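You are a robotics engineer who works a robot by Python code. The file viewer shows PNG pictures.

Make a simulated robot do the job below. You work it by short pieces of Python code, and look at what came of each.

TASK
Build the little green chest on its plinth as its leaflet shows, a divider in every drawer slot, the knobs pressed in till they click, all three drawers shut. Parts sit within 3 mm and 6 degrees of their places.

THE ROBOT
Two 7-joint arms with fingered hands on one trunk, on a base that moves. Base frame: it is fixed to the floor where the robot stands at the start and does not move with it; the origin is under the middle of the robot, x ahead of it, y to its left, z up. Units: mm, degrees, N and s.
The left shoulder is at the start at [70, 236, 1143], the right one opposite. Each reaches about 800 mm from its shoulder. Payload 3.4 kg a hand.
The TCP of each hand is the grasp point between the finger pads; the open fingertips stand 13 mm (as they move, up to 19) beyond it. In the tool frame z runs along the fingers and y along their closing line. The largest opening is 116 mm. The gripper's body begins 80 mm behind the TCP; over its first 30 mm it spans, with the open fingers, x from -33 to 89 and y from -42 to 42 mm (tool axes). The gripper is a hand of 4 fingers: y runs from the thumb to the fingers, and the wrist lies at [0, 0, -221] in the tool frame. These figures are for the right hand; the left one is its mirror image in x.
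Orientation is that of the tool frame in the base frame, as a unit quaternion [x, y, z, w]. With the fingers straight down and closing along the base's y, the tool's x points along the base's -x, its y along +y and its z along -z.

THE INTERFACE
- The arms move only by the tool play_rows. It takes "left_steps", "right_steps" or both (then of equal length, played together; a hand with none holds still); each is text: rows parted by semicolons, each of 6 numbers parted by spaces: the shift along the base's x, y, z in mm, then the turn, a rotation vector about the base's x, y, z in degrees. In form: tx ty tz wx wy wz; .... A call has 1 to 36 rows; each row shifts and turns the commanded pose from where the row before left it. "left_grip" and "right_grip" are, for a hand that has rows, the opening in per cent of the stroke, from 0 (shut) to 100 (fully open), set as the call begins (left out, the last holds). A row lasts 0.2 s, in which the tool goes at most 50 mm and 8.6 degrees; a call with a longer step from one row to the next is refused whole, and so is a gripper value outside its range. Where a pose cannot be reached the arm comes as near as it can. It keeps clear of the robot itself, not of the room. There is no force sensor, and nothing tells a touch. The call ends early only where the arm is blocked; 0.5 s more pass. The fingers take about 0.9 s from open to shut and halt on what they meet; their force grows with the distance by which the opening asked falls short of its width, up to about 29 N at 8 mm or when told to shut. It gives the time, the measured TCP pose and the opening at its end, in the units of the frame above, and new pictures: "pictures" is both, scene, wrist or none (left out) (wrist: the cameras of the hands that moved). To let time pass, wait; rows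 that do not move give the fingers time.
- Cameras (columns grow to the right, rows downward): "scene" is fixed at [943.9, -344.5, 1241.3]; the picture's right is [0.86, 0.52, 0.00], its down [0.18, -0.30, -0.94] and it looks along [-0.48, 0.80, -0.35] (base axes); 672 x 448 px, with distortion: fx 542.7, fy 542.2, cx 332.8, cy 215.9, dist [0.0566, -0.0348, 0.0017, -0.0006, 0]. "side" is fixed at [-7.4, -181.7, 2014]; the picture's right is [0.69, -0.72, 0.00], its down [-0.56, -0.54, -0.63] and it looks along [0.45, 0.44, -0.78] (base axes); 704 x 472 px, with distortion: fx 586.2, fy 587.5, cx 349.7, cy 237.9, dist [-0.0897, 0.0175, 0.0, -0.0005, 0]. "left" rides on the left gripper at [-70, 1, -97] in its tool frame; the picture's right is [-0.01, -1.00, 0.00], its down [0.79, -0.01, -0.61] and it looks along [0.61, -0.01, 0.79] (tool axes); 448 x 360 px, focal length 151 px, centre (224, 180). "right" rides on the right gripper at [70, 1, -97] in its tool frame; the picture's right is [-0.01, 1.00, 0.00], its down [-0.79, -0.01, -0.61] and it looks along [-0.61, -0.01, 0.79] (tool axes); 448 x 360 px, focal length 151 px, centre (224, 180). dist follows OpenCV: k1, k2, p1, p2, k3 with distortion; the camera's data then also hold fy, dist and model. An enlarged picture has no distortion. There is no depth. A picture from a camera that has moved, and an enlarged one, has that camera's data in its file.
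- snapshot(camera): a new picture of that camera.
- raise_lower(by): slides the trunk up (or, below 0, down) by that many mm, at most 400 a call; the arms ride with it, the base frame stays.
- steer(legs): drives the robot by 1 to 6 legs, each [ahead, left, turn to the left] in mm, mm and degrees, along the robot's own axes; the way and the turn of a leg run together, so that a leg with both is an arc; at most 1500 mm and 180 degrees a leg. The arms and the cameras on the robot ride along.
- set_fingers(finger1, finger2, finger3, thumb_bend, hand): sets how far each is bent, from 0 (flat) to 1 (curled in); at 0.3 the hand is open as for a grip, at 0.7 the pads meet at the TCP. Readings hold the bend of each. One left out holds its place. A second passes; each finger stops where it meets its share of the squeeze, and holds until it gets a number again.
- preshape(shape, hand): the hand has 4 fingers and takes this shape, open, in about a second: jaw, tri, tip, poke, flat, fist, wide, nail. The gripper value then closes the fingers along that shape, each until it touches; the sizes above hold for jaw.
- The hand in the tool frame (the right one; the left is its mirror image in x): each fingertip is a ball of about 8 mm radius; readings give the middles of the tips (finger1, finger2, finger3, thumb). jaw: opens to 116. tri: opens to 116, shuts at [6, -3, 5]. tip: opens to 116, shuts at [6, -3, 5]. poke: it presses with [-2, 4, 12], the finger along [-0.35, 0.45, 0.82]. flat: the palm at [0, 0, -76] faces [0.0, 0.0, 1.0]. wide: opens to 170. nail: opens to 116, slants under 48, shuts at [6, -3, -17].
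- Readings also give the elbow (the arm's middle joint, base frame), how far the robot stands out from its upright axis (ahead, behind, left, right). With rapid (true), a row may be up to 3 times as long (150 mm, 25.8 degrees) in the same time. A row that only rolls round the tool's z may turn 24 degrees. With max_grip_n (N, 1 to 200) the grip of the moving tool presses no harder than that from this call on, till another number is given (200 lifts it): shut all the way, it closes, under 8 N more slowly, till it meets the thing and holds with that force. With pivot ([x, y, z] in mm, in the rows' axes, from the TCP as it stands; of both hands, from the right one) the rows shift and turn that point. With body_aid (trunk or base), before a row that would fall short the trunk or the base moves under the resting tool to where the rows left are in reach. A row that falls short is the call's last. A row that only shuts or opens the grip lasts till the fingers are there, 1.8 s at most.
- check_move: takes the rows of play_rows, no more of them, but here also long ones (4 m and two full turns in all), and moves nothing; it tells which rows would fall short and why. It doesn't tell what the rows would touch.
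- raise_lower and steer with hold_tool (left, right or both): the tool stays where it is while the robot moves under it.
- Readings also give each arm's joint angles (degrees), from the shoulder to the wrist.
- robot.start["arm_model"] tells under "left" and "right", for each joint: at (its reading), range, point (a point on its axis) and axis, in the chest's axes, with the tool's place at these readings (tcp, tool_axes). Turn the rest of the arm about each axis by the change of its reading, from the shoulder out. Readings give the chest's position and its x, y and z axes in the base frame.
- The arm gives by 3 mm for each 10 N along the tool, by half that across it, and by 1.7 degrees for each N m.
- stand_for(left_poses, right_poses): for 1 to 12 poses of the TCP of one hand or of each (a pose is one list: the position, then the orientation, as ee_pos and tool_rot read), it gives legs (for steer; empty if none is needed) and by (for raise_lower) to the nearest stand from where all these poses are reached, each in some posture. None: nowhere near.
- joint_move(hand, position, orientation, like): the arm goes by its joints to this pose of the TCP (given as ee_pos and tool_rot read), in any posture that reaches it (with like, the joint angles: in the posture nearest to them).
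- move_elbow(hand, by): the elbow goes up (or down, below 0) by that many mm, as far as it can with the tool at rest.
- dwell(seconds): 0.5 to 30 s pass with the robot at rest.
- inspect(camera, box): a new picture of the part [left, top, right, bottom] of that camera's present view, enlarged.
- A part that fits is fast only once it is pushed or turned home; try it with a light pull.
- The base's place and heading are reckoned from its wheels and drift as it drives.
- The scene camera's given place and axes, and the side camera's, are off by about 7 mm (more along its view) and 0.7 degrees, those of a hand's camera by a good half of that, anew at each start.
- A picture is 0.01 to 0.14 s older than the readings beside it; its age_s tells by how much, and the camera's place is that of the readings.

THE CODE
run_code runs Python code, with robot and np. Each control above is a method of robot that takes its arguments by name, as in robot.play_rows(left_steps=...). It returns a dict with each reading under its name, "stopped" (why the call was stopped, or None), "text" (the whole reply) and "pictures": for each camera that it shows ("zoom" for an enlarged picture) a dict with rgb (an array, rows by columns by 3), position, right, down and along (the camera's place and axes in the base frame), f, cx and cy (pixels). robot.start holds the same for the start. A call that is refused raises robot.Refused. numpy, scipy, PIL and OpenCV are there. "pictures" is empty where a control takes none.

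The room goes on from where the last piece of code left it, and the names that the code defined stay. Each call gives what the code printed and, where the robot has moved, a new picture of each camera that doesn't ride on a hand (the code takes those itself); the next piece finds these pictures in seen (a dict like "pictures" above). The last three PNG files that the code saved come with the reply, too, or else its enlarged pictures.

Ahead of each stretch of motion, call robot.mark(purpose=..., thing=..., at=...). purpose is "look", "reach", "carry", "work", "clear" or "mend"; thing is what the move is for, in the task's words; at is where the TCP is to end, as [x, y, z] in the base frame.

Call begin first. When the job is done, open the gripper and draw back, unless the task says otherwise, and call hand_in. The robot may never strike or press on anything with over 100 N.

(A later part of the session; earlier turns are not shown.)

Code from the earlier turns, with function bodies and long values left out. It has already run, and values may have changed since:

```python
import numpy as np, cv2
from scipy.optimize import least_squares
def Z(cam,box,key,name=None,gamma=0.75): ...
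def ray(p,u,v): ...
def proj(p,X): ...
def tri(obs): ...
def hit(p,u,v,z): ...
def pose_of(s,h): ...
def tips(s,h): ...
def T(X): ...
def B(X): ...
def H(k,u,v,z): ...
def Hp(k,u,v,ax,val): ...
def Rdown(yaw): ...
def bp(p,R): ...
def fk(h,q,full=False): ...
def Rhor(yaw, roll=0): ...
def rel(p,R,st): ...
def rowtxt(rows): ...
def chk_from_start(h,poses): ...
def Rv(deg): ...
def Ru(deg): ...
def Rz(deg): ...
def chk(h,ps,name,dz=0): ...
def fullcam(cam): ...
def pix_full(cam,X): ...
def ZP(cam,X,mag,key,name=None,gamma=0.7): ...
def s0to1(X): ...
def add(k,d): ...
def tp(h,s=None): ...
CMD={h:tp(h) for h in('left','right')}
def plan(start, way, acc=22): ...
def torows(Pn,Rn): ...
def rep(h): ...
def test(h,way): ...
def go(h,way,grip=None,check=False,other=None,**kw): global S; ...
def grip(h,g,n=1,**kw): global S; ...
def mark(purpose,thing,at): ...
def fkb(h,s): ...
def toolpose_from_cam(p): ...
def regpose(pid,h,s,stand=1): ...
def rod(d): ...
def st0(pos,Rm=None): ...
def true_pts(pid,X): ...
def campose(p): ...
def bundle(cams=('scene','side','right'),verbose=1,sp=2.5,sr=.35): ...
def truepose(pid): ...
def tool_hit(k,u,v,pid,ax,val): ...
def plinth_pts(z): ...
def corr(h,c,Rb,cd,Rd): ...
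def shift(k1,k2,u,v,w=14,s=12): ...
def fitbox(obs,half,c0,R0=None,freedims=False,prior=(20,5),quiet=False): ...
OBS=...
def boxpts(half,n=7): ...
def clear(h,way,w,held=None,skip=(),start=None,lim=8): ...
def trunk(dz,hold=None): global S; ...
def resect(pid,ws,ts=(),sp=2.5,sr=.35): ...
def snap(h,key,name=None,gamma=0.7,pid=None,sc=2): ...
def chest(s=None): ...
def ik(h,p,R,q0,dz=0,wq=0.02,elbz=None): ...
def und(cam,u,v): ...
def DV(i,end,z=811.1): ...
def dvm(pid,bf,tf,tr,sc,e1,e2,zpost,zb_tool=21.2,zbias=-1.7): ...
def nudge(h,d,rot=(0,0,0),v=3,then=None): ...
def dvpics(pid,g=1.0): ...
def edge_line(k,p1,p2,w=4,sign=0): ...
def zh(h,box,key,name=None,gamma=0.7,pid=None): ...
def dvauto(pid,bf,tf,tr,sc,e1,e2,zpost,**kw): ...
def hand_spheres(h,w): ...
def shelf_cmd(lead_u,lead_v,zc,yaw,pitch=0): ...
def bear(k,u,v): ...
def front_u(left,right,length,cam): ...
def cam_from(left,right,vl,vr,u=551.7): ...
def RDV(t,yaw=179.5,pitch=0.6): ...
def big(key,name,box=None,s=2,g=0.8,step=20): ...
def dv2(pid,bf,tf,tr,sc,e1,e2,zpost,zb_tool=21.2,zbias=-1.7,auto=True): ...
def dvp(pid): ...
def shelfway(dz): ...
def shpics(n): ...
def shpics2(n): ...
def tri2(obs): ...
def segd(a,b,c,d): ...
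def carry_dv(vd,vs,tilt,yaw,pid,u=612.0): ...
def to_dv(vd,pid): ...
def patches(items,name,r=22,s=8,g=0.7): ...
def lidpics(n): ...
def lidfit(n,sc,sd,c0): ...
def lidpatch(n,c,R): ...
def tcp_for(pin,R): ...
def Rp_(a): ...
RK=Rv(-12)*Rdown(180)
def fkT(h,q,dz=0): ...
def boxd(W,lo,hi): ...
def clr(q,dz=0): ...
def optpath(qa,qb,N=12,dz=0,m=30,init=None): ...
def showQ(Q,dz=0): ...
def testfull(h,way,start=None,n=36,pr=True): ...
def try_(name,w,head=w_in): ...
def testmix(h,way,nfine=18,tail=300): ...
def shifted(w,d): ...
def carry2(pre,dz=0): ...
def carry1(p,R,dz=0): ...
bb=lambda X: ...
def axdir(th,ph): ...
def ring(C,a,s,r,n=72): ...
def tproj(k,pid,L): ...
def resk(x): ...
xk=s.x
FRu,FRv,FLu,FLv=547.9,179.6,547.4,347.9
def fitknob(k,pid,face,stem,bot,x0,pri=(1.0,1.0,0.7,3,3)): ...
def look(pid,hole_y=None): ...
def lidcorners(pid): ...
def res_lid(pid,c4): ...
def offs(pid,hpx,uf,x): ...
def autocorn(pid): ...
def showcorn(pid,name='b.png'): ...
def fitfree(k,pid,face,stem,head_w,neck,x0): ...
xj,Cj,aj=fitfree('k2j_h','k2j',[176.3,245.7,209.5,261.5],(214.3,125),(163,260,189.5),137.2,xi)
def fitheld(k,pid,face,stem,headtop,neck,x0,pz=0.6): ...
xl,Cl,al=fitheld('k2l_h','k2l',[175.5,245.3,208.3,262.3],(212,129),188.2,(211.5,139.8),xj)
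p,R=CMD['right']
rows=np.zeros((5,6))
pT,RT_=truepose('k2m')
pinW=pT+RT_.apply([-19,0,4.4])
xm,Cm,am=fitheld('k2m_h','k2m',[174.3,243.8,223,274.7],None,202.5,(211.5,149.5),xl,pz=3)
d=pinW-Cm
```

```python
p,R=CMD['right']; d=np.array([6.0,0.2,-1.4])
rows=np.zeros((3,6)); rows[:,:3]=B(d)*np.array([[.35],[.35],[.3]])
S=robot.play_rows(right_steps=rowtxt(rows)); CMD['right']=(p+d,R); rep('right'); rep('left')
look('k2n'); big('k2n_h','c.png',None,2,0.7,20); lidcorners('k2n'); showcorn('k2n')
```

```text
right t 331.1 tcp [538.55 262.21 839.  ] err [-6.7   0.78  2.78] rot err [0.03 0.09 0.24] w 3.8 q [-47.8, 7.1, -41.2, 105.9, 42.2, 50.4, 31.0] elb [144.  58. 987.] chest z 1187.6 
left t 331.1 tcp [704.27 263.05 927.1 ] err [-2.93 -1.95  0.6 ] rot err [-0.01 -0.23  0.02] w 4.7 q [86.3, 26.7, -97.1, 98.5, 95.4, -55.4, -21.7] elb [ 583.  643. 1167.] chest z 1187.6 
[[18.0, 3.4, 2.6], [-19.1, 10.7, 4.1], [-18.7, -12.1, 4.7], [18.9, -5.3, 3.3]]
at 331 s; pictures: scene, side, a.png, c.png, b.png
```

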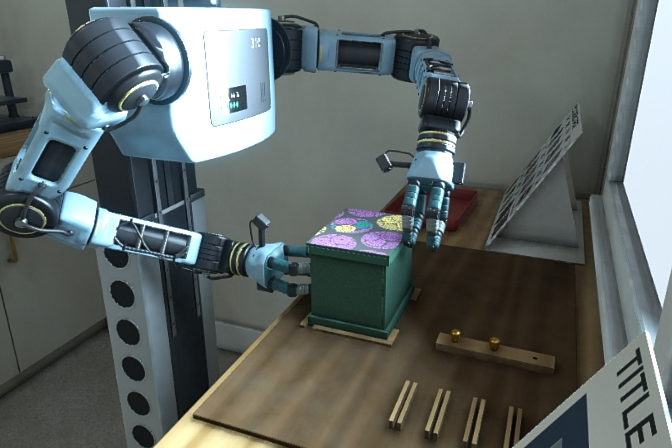

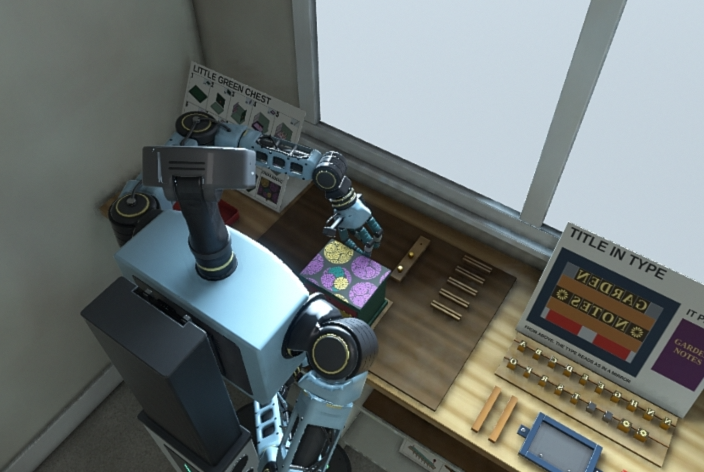

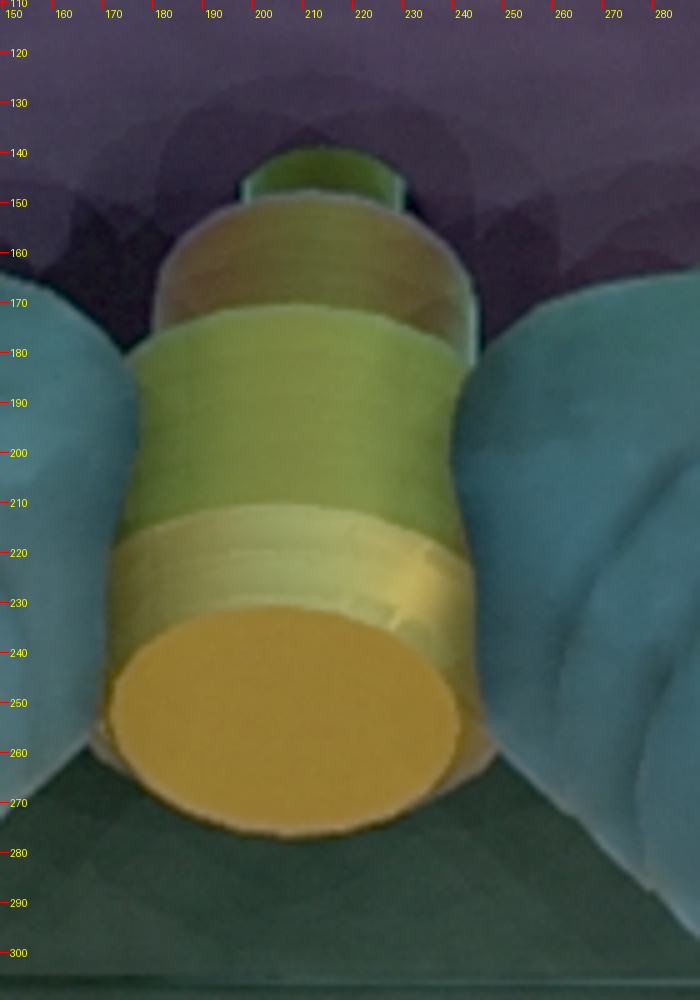

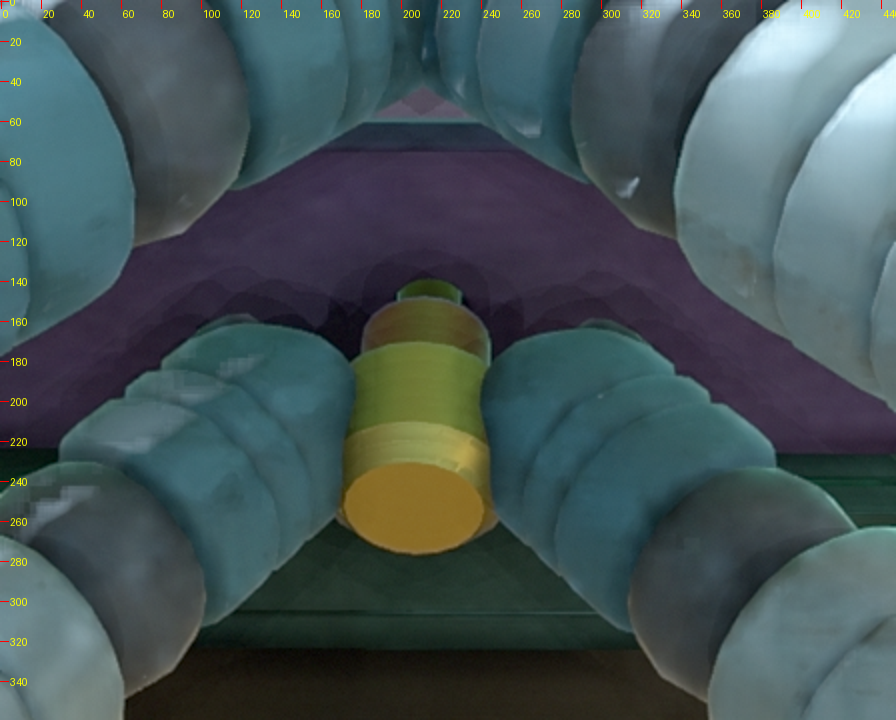

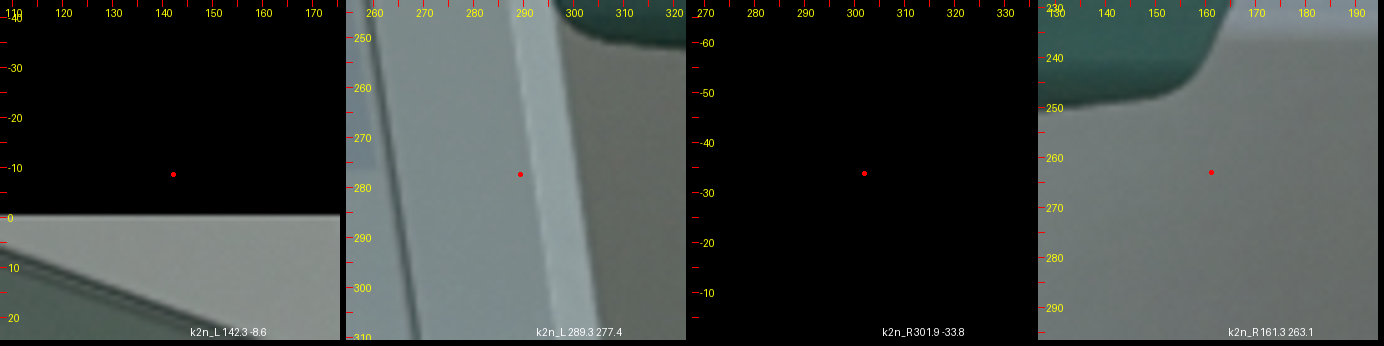

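```python
resect('k2n',[('k2n_L',300.5,249.5,bb([FLu,FLv,913])),('k2n_R',157,247,bb([FRu,FRv,913])),('k2n_h',214,138,bb([554.4,262.2,822.25]))],sp=1.5,sr=.2)
pT,RT_=truepose('k2n'); pinW=pT+RT_.apply([-19,0,4.4]); print('true',pT,'pin',pinW,'true-CMD',pT-CMD['right'][0],np.degrees((RT_*CMD['right'][1].inv()).as_rotvec()))
print('purple edges',Hp('k2n_h',235,74.5,0,554.4),Hp('k2n_h',420,225.5,0,554.4), 'hole top',Hp('k2n_h',214,138,0,554.4))
xn,Cn,an=fitheld('k2n_h','k2n',[171.5,241.3,230.3,276.7],None,210.2,(213,147),xm,pz=3)
d=pinW-Cn; print('s',d@an,'off',d-(d@an)*an)
zh('right',[224-10,170,224+10,186],'k2n_z',None,0.7,'k2n'); big('k2n_z','a.png',None,2,0.5,20)
ZP('scene',bb([612,200,860]),3.0,'k2n_s','b.png')
for X in ([547.7,179.7,929.6],[677.8,179.7,929.6],[677.5,179.5,803.65],[547.5,179.5,803.65]):
    c_=proj('k2m_s',bb(X)); print(X,c_.round(1),shift('k2m_s','k2n_s',*c_))
big('k2n_w','c.png',None,2,0.7,20)
```

```text
k2n [-2.46  0.02 -1.53 -0.28  0.27  0.1 ] [[0.0, -0.1], [-0.2, -0.2], [0.4, 1.0]]
true [536.09 262.23 837.47] pin [540.11 262.2  818.39] true-CMD [-9.16  0.8   1.25] [-0.25  0.36  0.34]
purple edges [554.4  259.07 834.09] [554.4  227.82 804.73] hole top [554.4  262.26 822.45]
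knob [-20.56  -0.73  -1.78  -6.63   2.26] [ 0.1 -0.1  0.3 -0.1 -0.3  0.   0.  -0.2]
top [533.89 262.87 816.95] axis [ 0.99 -0.03  0.1 ] pitch 5.5 tip [558.35 262.14 819.3 ] shoulder [551.   262.36 818.59]
s 6.3410837580198995 off [-0.09 -0.48  0.83]
[547.7, 179.7, 929.6] [203.4  96. ] (array([ 0.7 , -0.03]), np.float32(0.9534475))
[677.8, 179.7, 929.6] [453.2 135.7] (array([ 0.62, -0.01]), np.float32(0.97643054))
[677.5, 179.5, 803.65] [445.  365.9] (array([1.1 , 0.01]), np.float32(0.9822868))
[547.5, 179.5, 803.65] [208.5 315.8] (array([1.07, 0.02]), np.float32(0.9746621))
at 331 s; pictures: a.png, b.png, c.png
```

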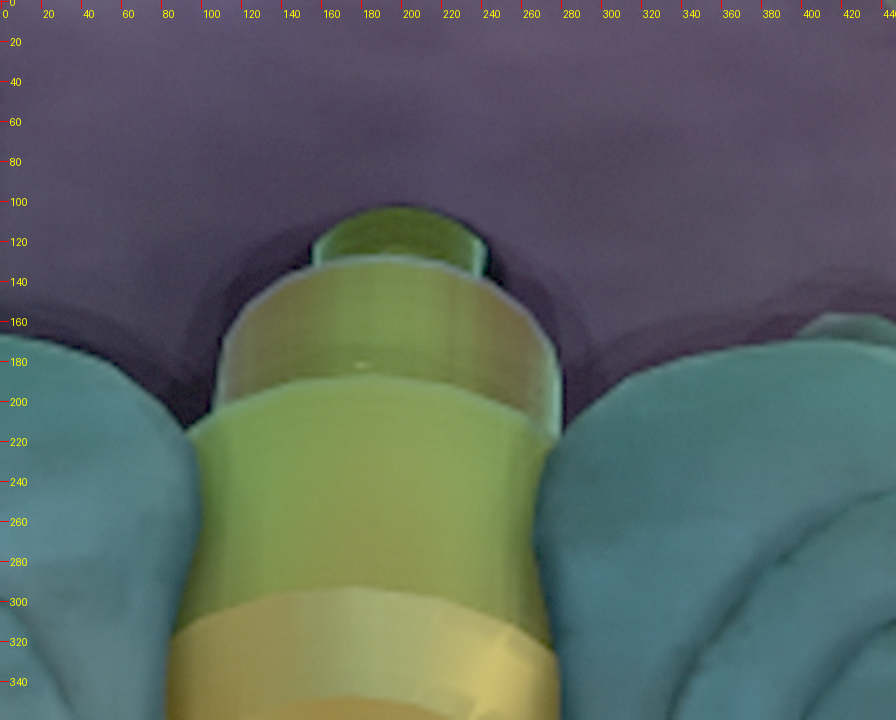

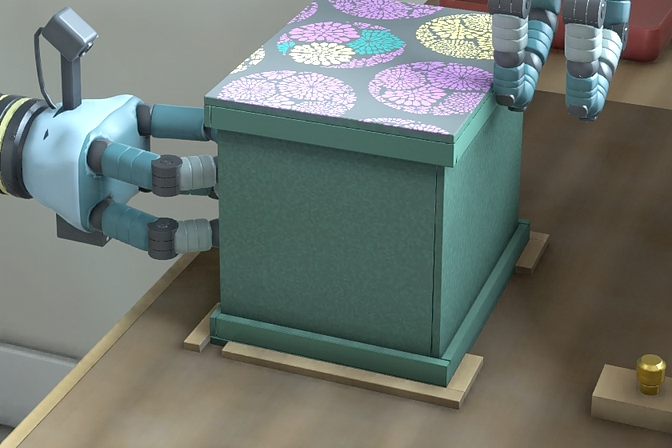

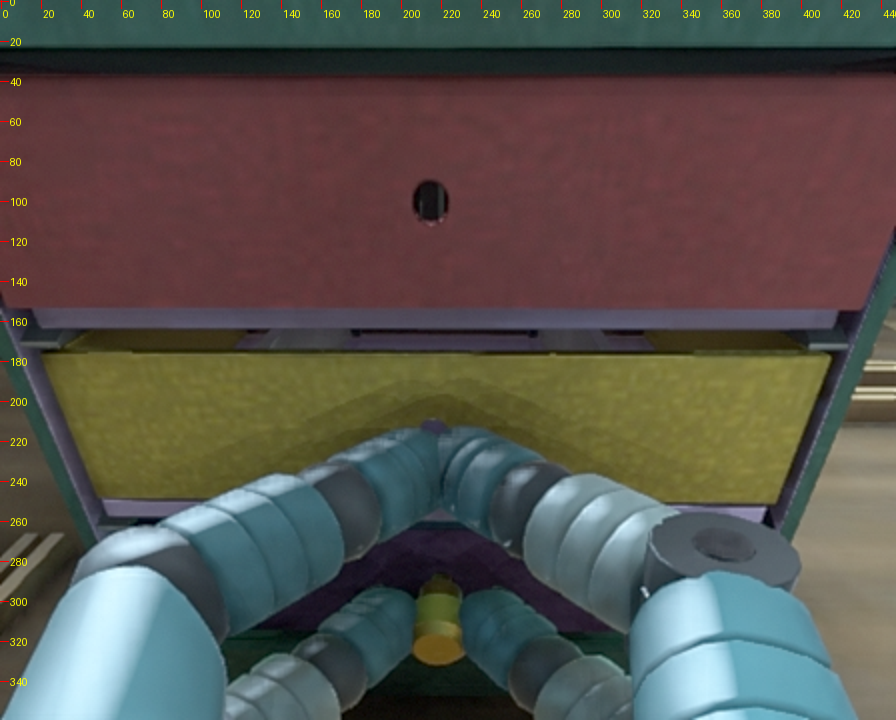

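```python
p,R=CMD['right']; d=np.array([6.0,-0.5,1.9])
rows=np.zeros((2,6)); rows[:,:3]=B(d)*np.array([[.5],[.5]])
S=robot.play_rows(right_steps=rowtxt(rows)); CMD['right']=(p+d,R); rep('right'); rep('left')
look('k2o'); big('k2o_h','c.png',None,2,0.7,20); lidcorners('k2o'); showcorn('k2o')
```

```text
right t 331.8 tcp [543.12 262.28 839.2 ] err [-8.13  1.34  1.08] rot err [0.04 0.25 0.4 ] w 3.8 q [-47.6, 6.9, -40.8, 106.5, 42.6, 49.3, 30.5] elb [144.  56. 988.] chest z 1187.5 
left t 331.8 tcp [706.17 264.15 927.  ] err [-1.03 -0.85  0.5 ] rot err [-0.01 -0.26 -0.1 ] w 5.7 q [86.3, 26.6, -97.1, 98.4, 95.5, -55.4, -21.8] elb [ 583.  643. 1167.] chest z 1187.5 
[[18.0, 3.4, 2.6], [-19.1, 10.7, 4.1], [-18.7, -12.1, 4.7], [18.9, -5.3, 3.3]]
at 332 s; pictures: scene, side, a.png, c.png, b.png
```

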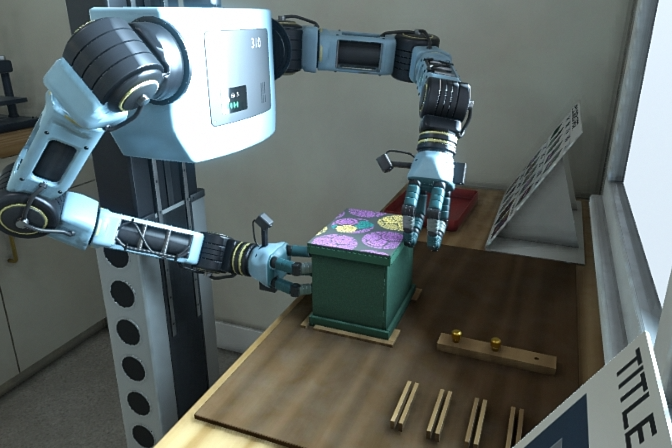

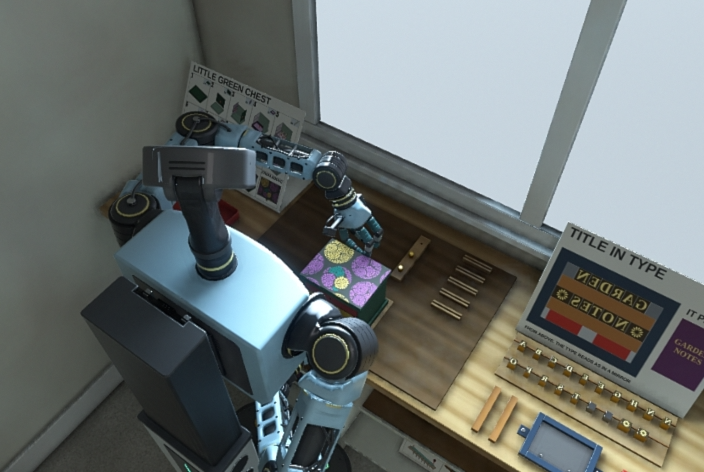

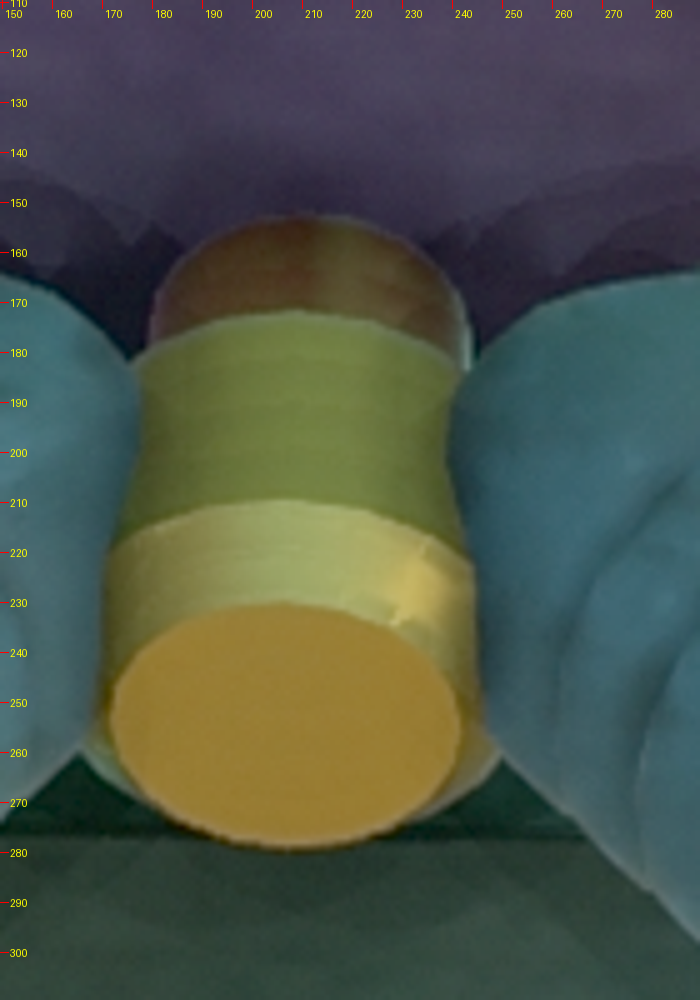

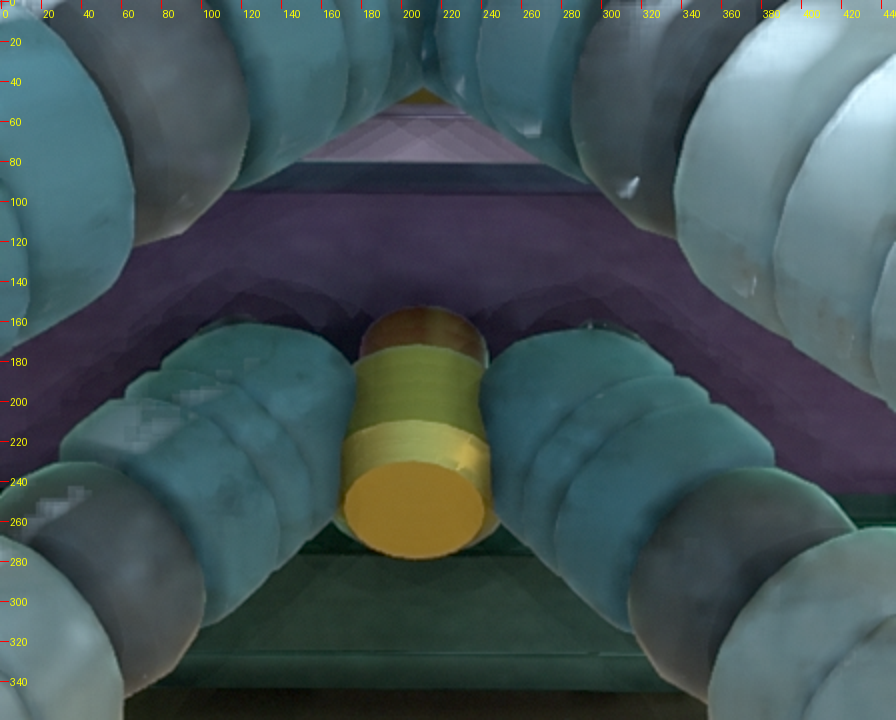

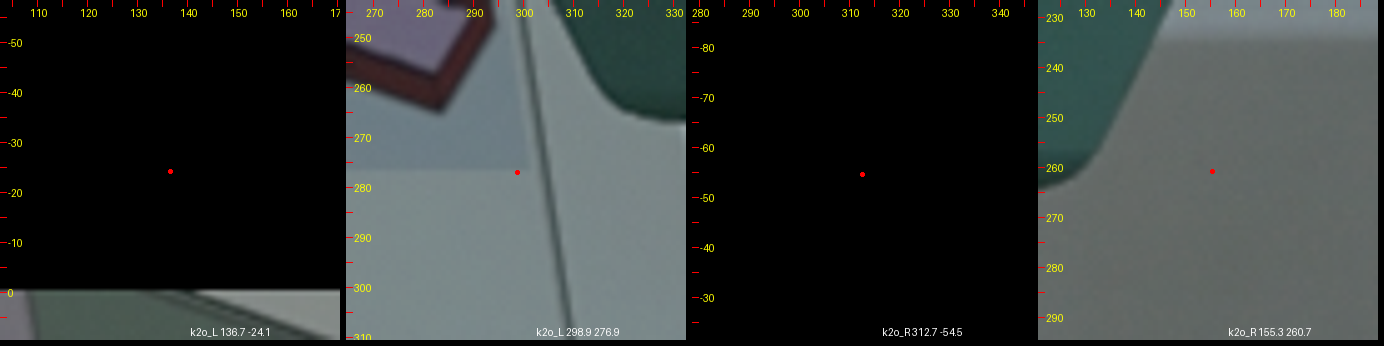

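```python
ZP('scene',bb([612,200,860]),3.0,'k2o_s','b.png')
for X in ([547.7,179.7,929.6],[677.8,179.7,929.6],[677.5,179.5,803.65],[547.5,179.5,803.65],[773.8,204,810],[690,170,790]):
    c_=proj('k2m_s',bb(X))
    try: print(X,c_.round(1),shift('k2m_s','k2o_s',*c_))
    except Exception as e: print(X,'x')
ZP('scene',bb([829,204,805.]),6.0,'s13d')
for c_ in ((103,160),(338,210)): print(shift('s13c','s13d',*c_))
resect('k2o',[('k2o_L',317,265.5,bb([FLu,FLv,913])),('k2o_R',130.5,262.5,bb([FRu,FRv,913])),('k2o_h',210,95.3,bb([554.4,262.4,834.05]))],sp=3,sr=.2)
pT,RT_=truepose('k2o'); pinW=pT+RT_.apply([-19,0,4.4]); print('true',pT,'pin',pinW,'true-CMD',pT-CMD['right'][0])
print('purple edges',Hp('k2o_h',235,95.3,0,554.4),Hp('k2o_h',430,246.5,0,554.4))
xo,Co,ao=fitheld('k2o_h','k2o',[171.7,241.5,229.8,279.3],None,209.3,(211.5,152),xn,pz=3)
zh('right',[224-10,170,224+10,186],'k2o_z',None,0.7,'k2o'); big('k2o_z','a.png',None,2,0.5,20)
big('s13d','c.png',None,1,0.7,20)
```

```text
[547.7, 179.7, 929.6] [203.4  96. ] (array([3.78, 0.29]), np.float32(0.92547077))
[677.8, 179.7, 929.6] [453.2 135.7] (array([ 4.08, -0.03]), np.float32(0.994131))
[677.5, 179.5, 803.65] [445.  365.9] (array([5.04, 0.63]), np.float32(0.94638926))
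[547.5, 179.5, 803.65] [208.5 315.8] (array([4.2 , 0.88]), np.float32(0.9423108))
[773.8, 204, 810] [649.  369.2] (array([4.28, 0.78]), np.float32(0.9680679))
[690, 170, 790] [462.9 404.7] (array([5.07, 0.91]), np.float32(0.98388547))
(array([8.76, 1.52]), np.float32(0.95365053))
(array([9.17, 1.6 ]), np.float32(0.9642211))
k2o [-3.   -0.33 -0.41 -0.27  0.38 -0.07] [[0.2, -0.1], [-0.1, -0.3], [-0.1, 1.3]]
true [540.12 261.94 838.79] pin [544.05 261.92 819.68] true-CMD [-11.13   1.01   0.67]
purple edges [554.4  258.75 834.31] [554.4  226.32 804.78]
knob [-20.61  -0.7   -1.93  -2.94   1.33] [-0.   0.   0.  -0.  -0.1  0.   0.  -0.1]
top [537.67 262.56 818.23] axis [ 1.   -0.01  0.03] pitch 1.5 tip [562.24 262.22 818.88] shoulder [554.86 262.32 818.68]
at 332 s; pictures: b.png, a.png, c.png
```

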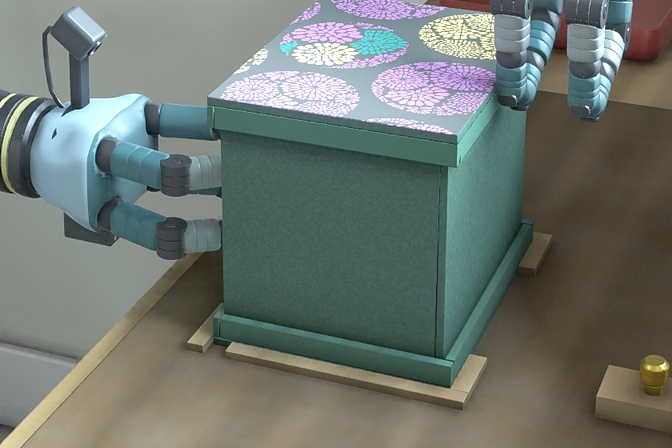

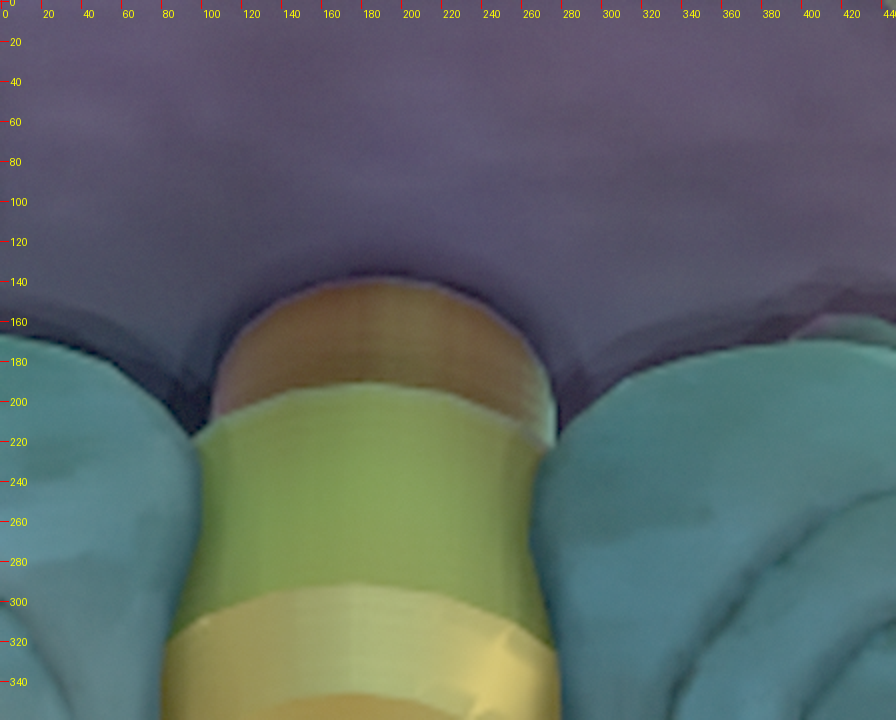

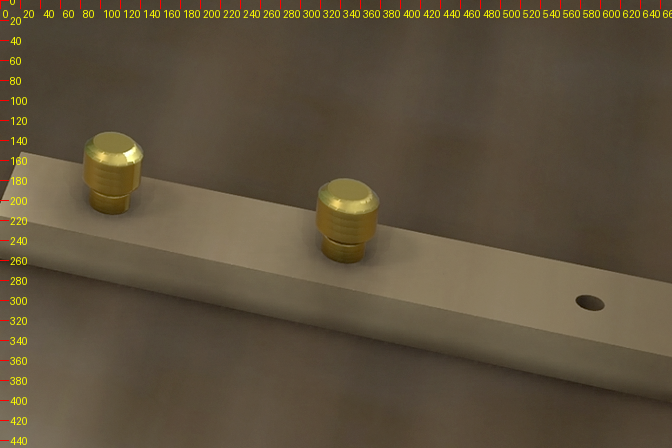

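```python
p,R=CMD['right']; pl,Rl=CMD['left']
mark('work','knob',p+[-11.5,0,0])
ok=go('right',[(p+[-11.5,0,0],R,4)],other=([(pl+[2.6,0,0],Rl,1.6)],None),max_grip_n=10)
look('k2p'); big('k2p_h','c.png',None,2,0.7,20); lidcorners('k2p'); showcorn('k2p')
ZP('scene',bb([612,200,860]),3.0,'k2p_s')
for X in ([547.7,179.7,929.6],[677.8,179.7,929.6],[677.5,179.5,803.65],[547.5,179.5,803.65],[773.8,204,810]):
    c_=proj('k2m_s',bb(X)); print(X,c_.round(1),shift('k2m_s','k2p_s',*c_))
```

```text
right t 333.0 tcp [539.46 260.95 839.3 ] err [-0.29  0.02  1.18] rot err [-0.01 -0.4   0.24] w 2.9 q [-47.8, 7.4, -41.3, 105.9, 41.8, 51.0, 31.3] elb [147.  57. 989.] chest z 1188.5 
left t 333.0 tcp [709.33 263.03 927.5 ] err [-0.47 -1.97  1.  ] rot err [ 0.02  0.1  -0.07] w 5.2 q [86.3, 26.5, -97.0, 98.1, 95.6, -55.5, -21.8] elb [ 585.  642. 1169.] chest z 1188.5 
[[18.8, 5.2, 4.1], [-18.9, 11.8, 5.1], [-18.9, -12.8, 5.3], [19.3, -6.0, 3.2]]
[547.7, 179.7, 929.6] [203.4  96. ] (array([4.  , 0.46]), np.float32(0.93522567))
[677.8, 179.7, 929.6] [453.2 135.7] (array([4.29, 0.26]), np.float32(0.9558457))
[677.5, 179.5, 803.65] [445.  365.9] (array([5.06, 0.73]), np.float32(0.9634151))
[547.5, 179.5, 803.65] [208.5 315.8] (array([4.99, 0.39]), np.float32(0.93079424))
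[773.8, 204, 810] [649.  369.2] (array([4.42, 0.8 ]), np.float32(0.9617443))
at 333 s; pictures: scene, side, a.png, c.png, b.png
```

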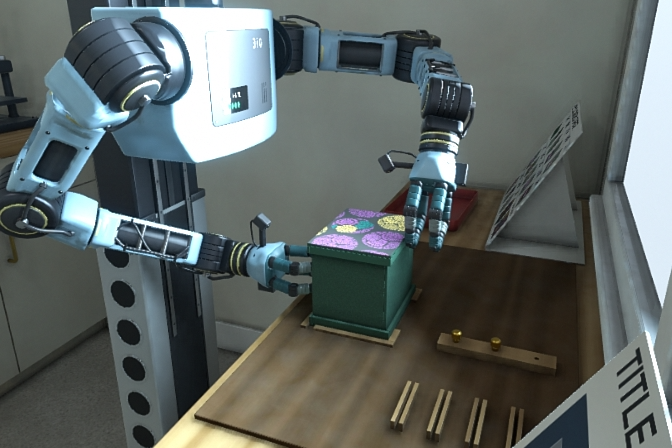

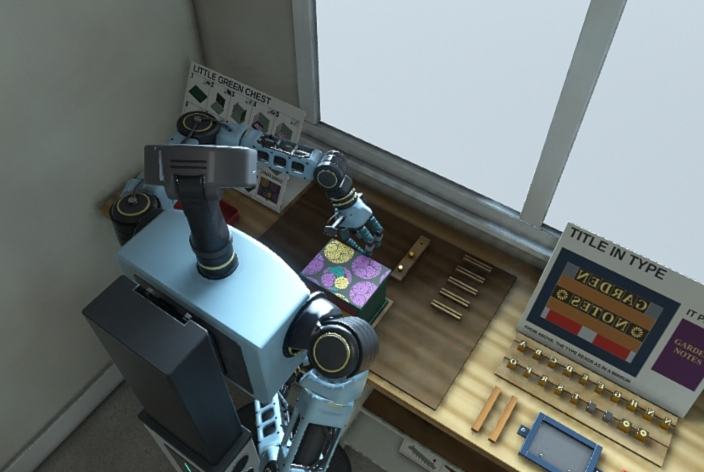

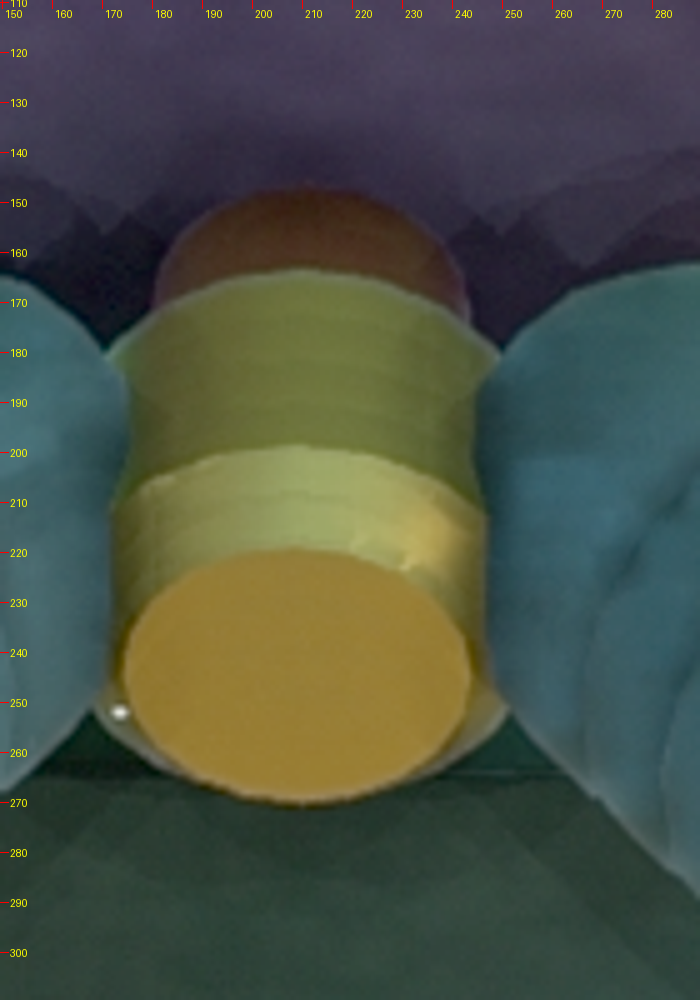

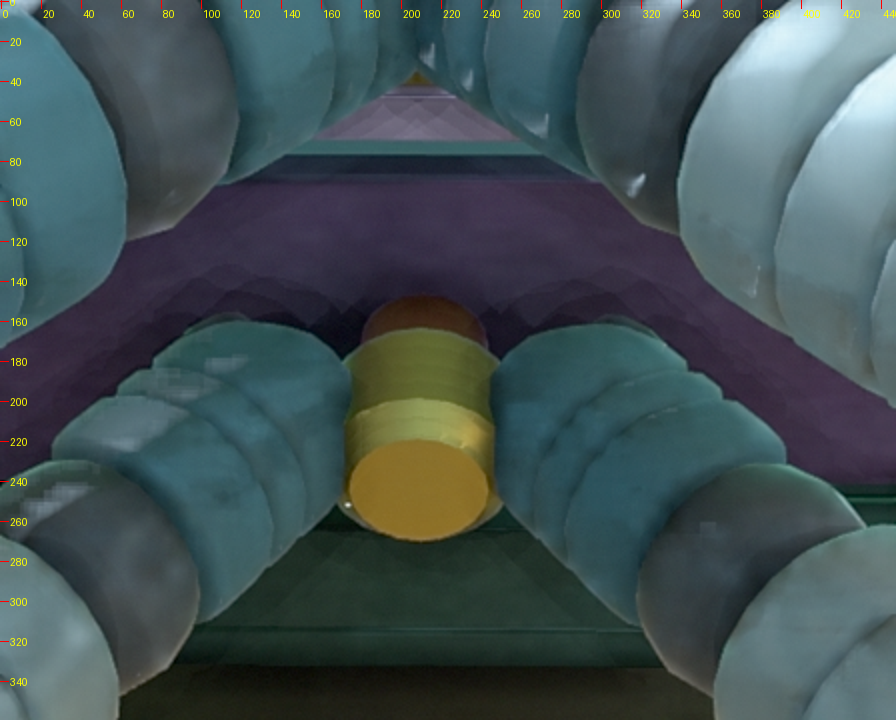

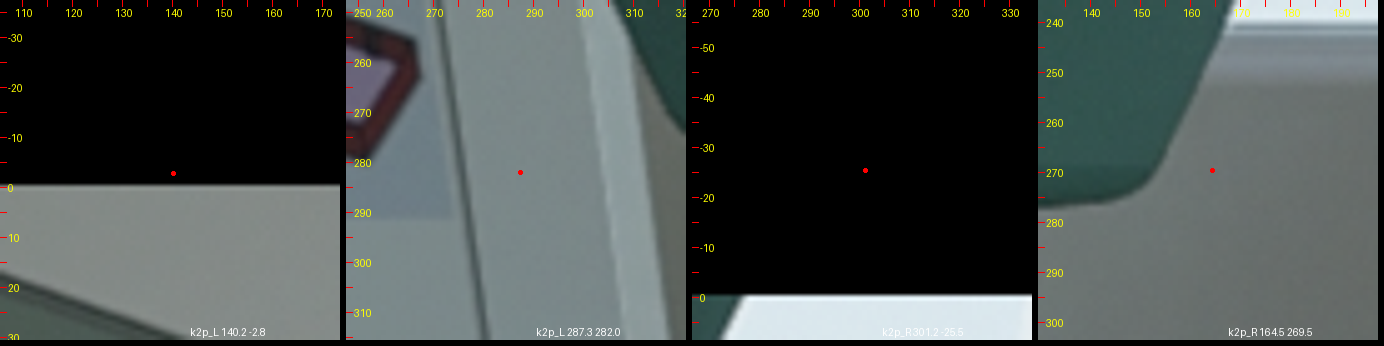

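```python
p,R=CMD['right']
mark('work','drawer',p+[4.2,0,0])
ok=go('right',[(p+[4.2,0,0],R,2.5)])
look('k2q'); big('k2q_h','c.png',None,2,0.7,20)
DU=2.3; FRu+=DU; FLu+=DU
for k_,(lo,hi) in list(OBS.items()):
    if k_ not in ('table','leaflet','leaflet2','type'): OBS[k_]=(list(np.array(lo,float)),list(np.array(hi,float)+[DU,0,0]))
OBS.pop('kn2'); OBS['knobP']=([539,255,812],[557,269.5,826.5])
p,R=CMD['right']
kp1=np.array([831.6,205.0,811.8]); pk1=tcp_for(kp1,RK)
def back_path(p,R,pk,dz=0):
    return [(p+[-14,0,0.5],R,10,4),((513,258,841+dz),Rz(8)*Rp_(84),30,12),((508,178,846+dz),Rz(35)*Rp_(83),44,30),((512,122,851+dz),Rz(42)*Rp_(79),44,30),((650,108,862+dz*.6),Rz(40)*Rp_(62),46,60),((min(790,pk[0]-25),122,868+dz*.3),Rz(25)*Rp_(38),46,50),(pk+[-2,-6,42],RK,40,20),(pk+[0,0,18],RK,20)]
wb=back_path(p,R,pk1); test('right',wb); clear('right',wb,26,lim=14)
```

```text
right t 333.8 tcp [541.2  261.07 838.1 ] err [-2.75  0.14 -0.02] rot err [ 0.09 -0.24  0.32] w 3.3 q [-47.5, 7.2, -41.1, 106.0, 42.1, 50.3, 31.1] elb [145.  57. 987.] chest z 1187.9 
[[18.8, 5.2, 4.1], [-18.9, 11.8, 5.1], [-18.9, -12.8, 5.3], [19.3, -6.0, 3.2]]
23 rows
every row is in reach
23 rows; close: ['hand-plinth 7.0 @0%', 'hand-purple -4.1 @0%', 'hand-yellowIn -8.1 @0%', 'hand-kn1 11.2 @100%', 'hand-knobP 4.2 @0%']
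at 334 s; pictures: scene, side, a.png, c.png
```

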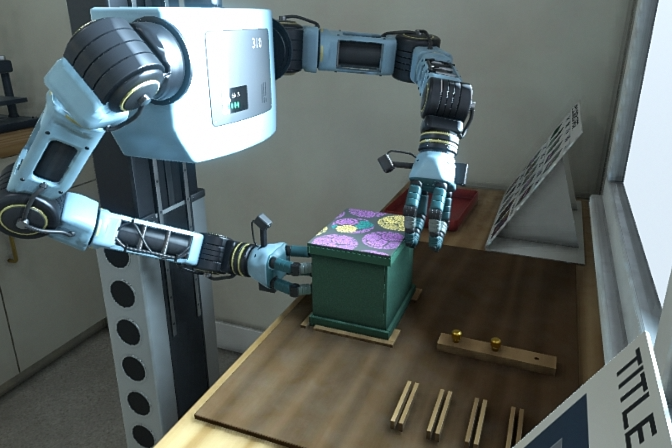

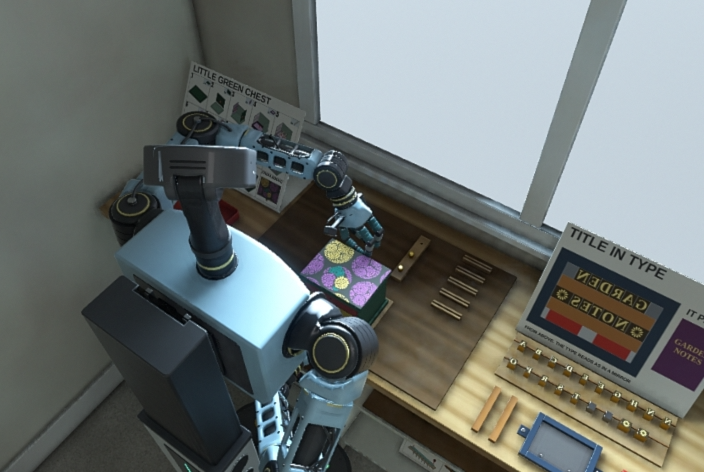

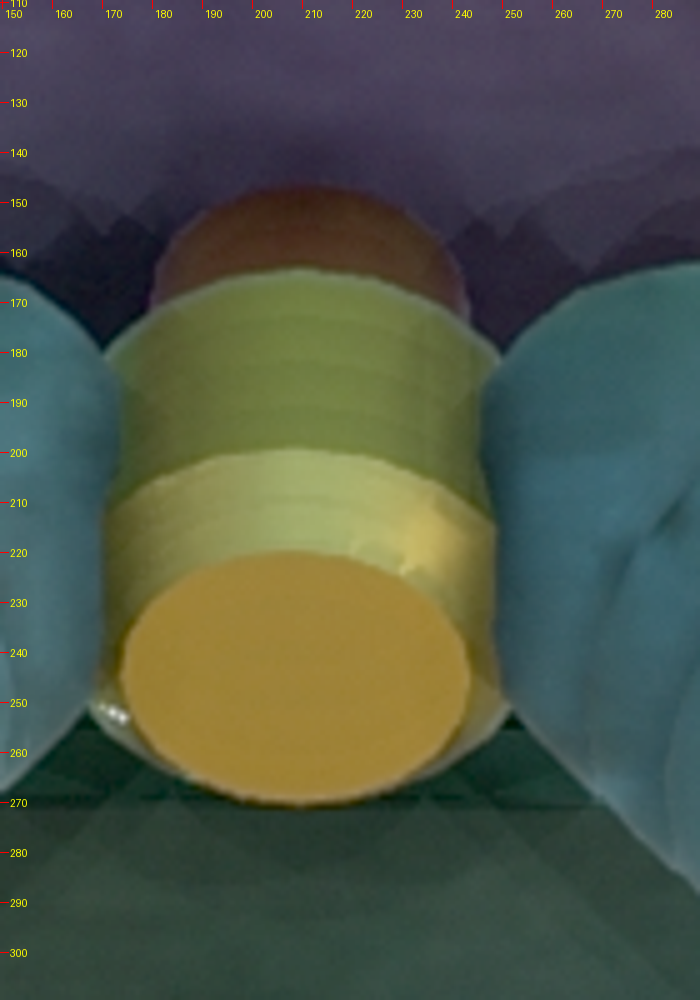

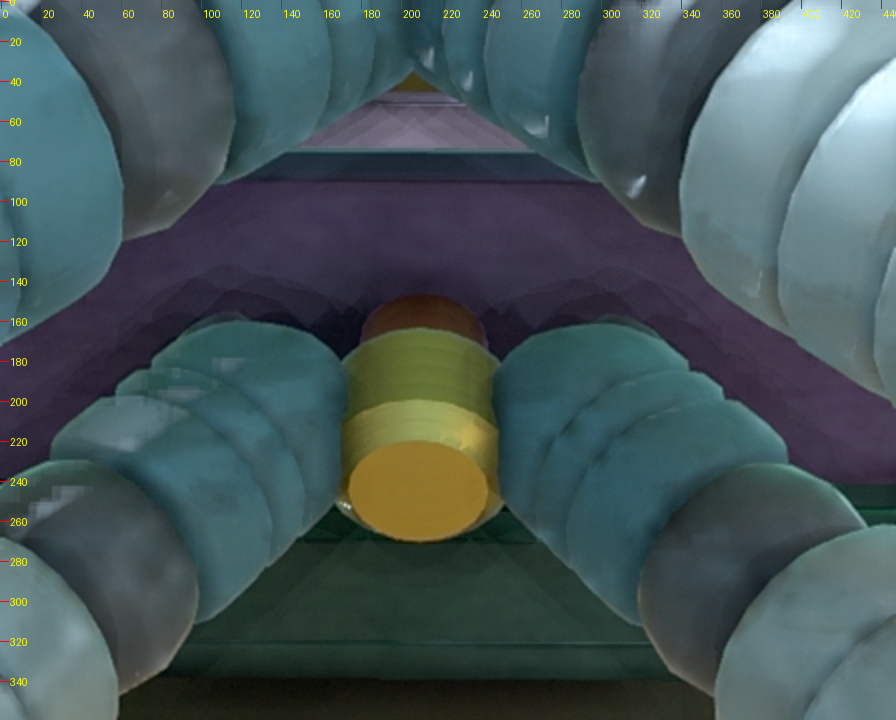

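```python
p,R=CMD['right']
mark('clear','knob',[515,259,841])
ok=go('right',[(p+[-2.6,0,0],R,1.4,0.3),(p+[-14,0,0.5],R,12,4),((515,259,841),Rz(6)*Rp_(82),24)],grip=15.3,max_grip_n=200,check=True)
look('k2r'); big('k2r_h','a.png',None,2,0.7,20); big('k2r_w','c.png',None,2,0.7,20)
```

```text
right t 335.5 tcp [514.69 260.04 840.8 ] err [-0.31  1.04 -0.2 ] rot err [-0.38 -0.08  0.14] w 27.1 q [-46.8, 14.5, -43.7, 104.5, 37.7, 55.4, 37.1] elb [151.  19. 990.] chest z 1188.8 
[[18.5, 20.6, 5.4], [-19.3, 21.2, 3.9], [-19.2, -21.1, 4.9], [19.1, -20.6, 3.7]]
at 335 s; pictures: scene, side, a.png, c.png
```

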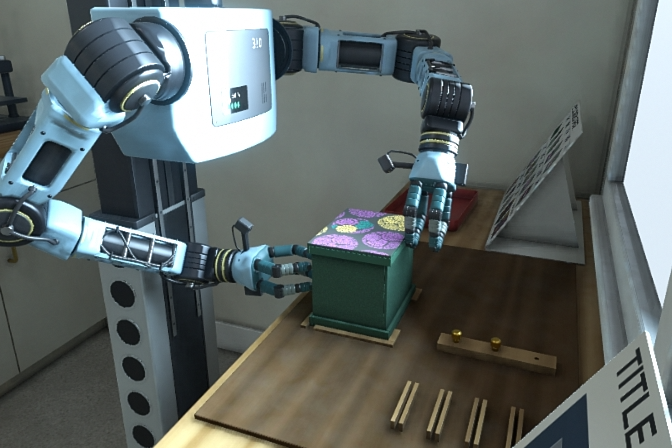

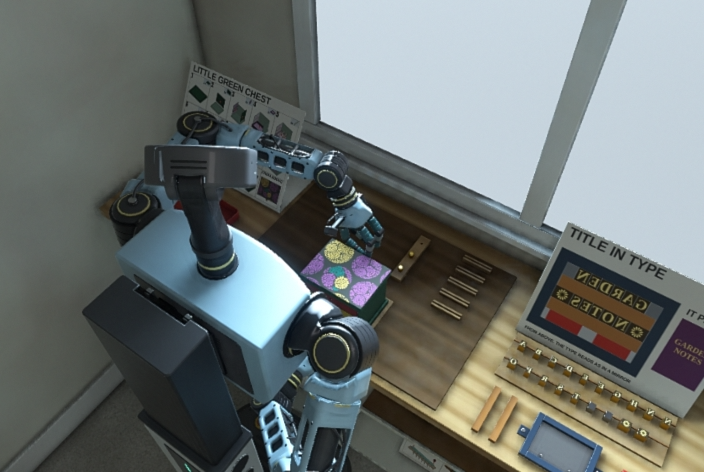

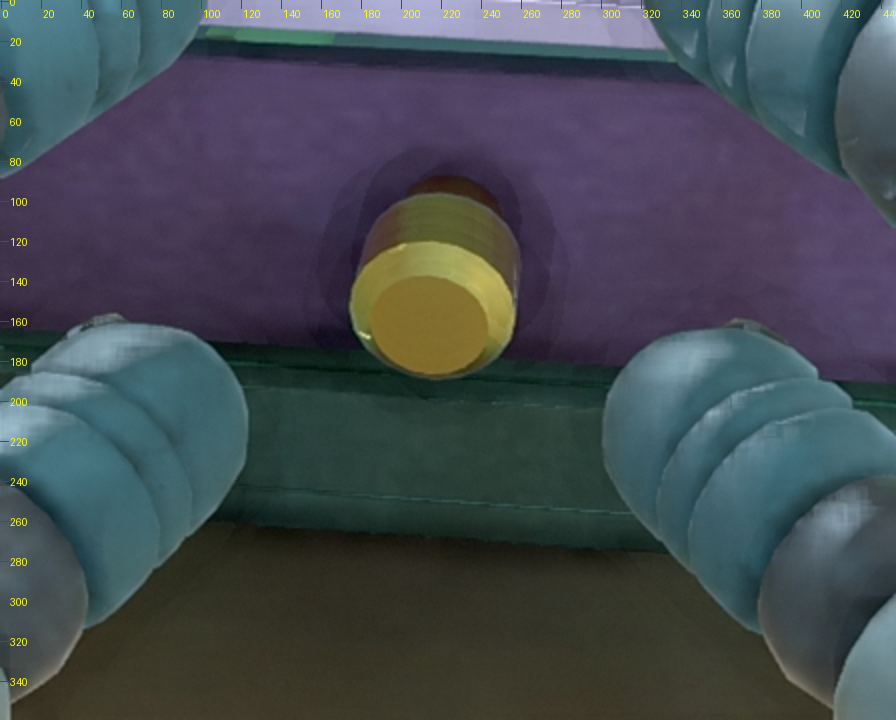

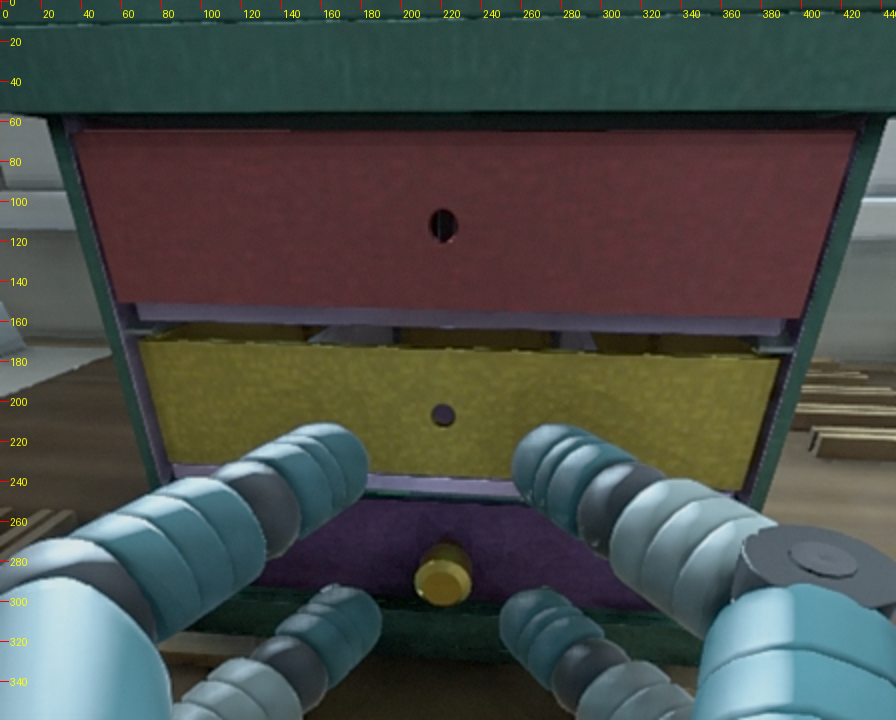

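```python
lidcorners('k2r'); showcorn('k2r')
zh('right',[224-40,110,224+40,174],'k2r_y',None,0.7,'k2r'); big('k2r_y','a.png',None,2,0.7,20)
big('k2r_h','c.png',(160,70,280,200),7,0.6,10)
```

```text
at 335 s; pictures: b.png, a.png, c.png
```

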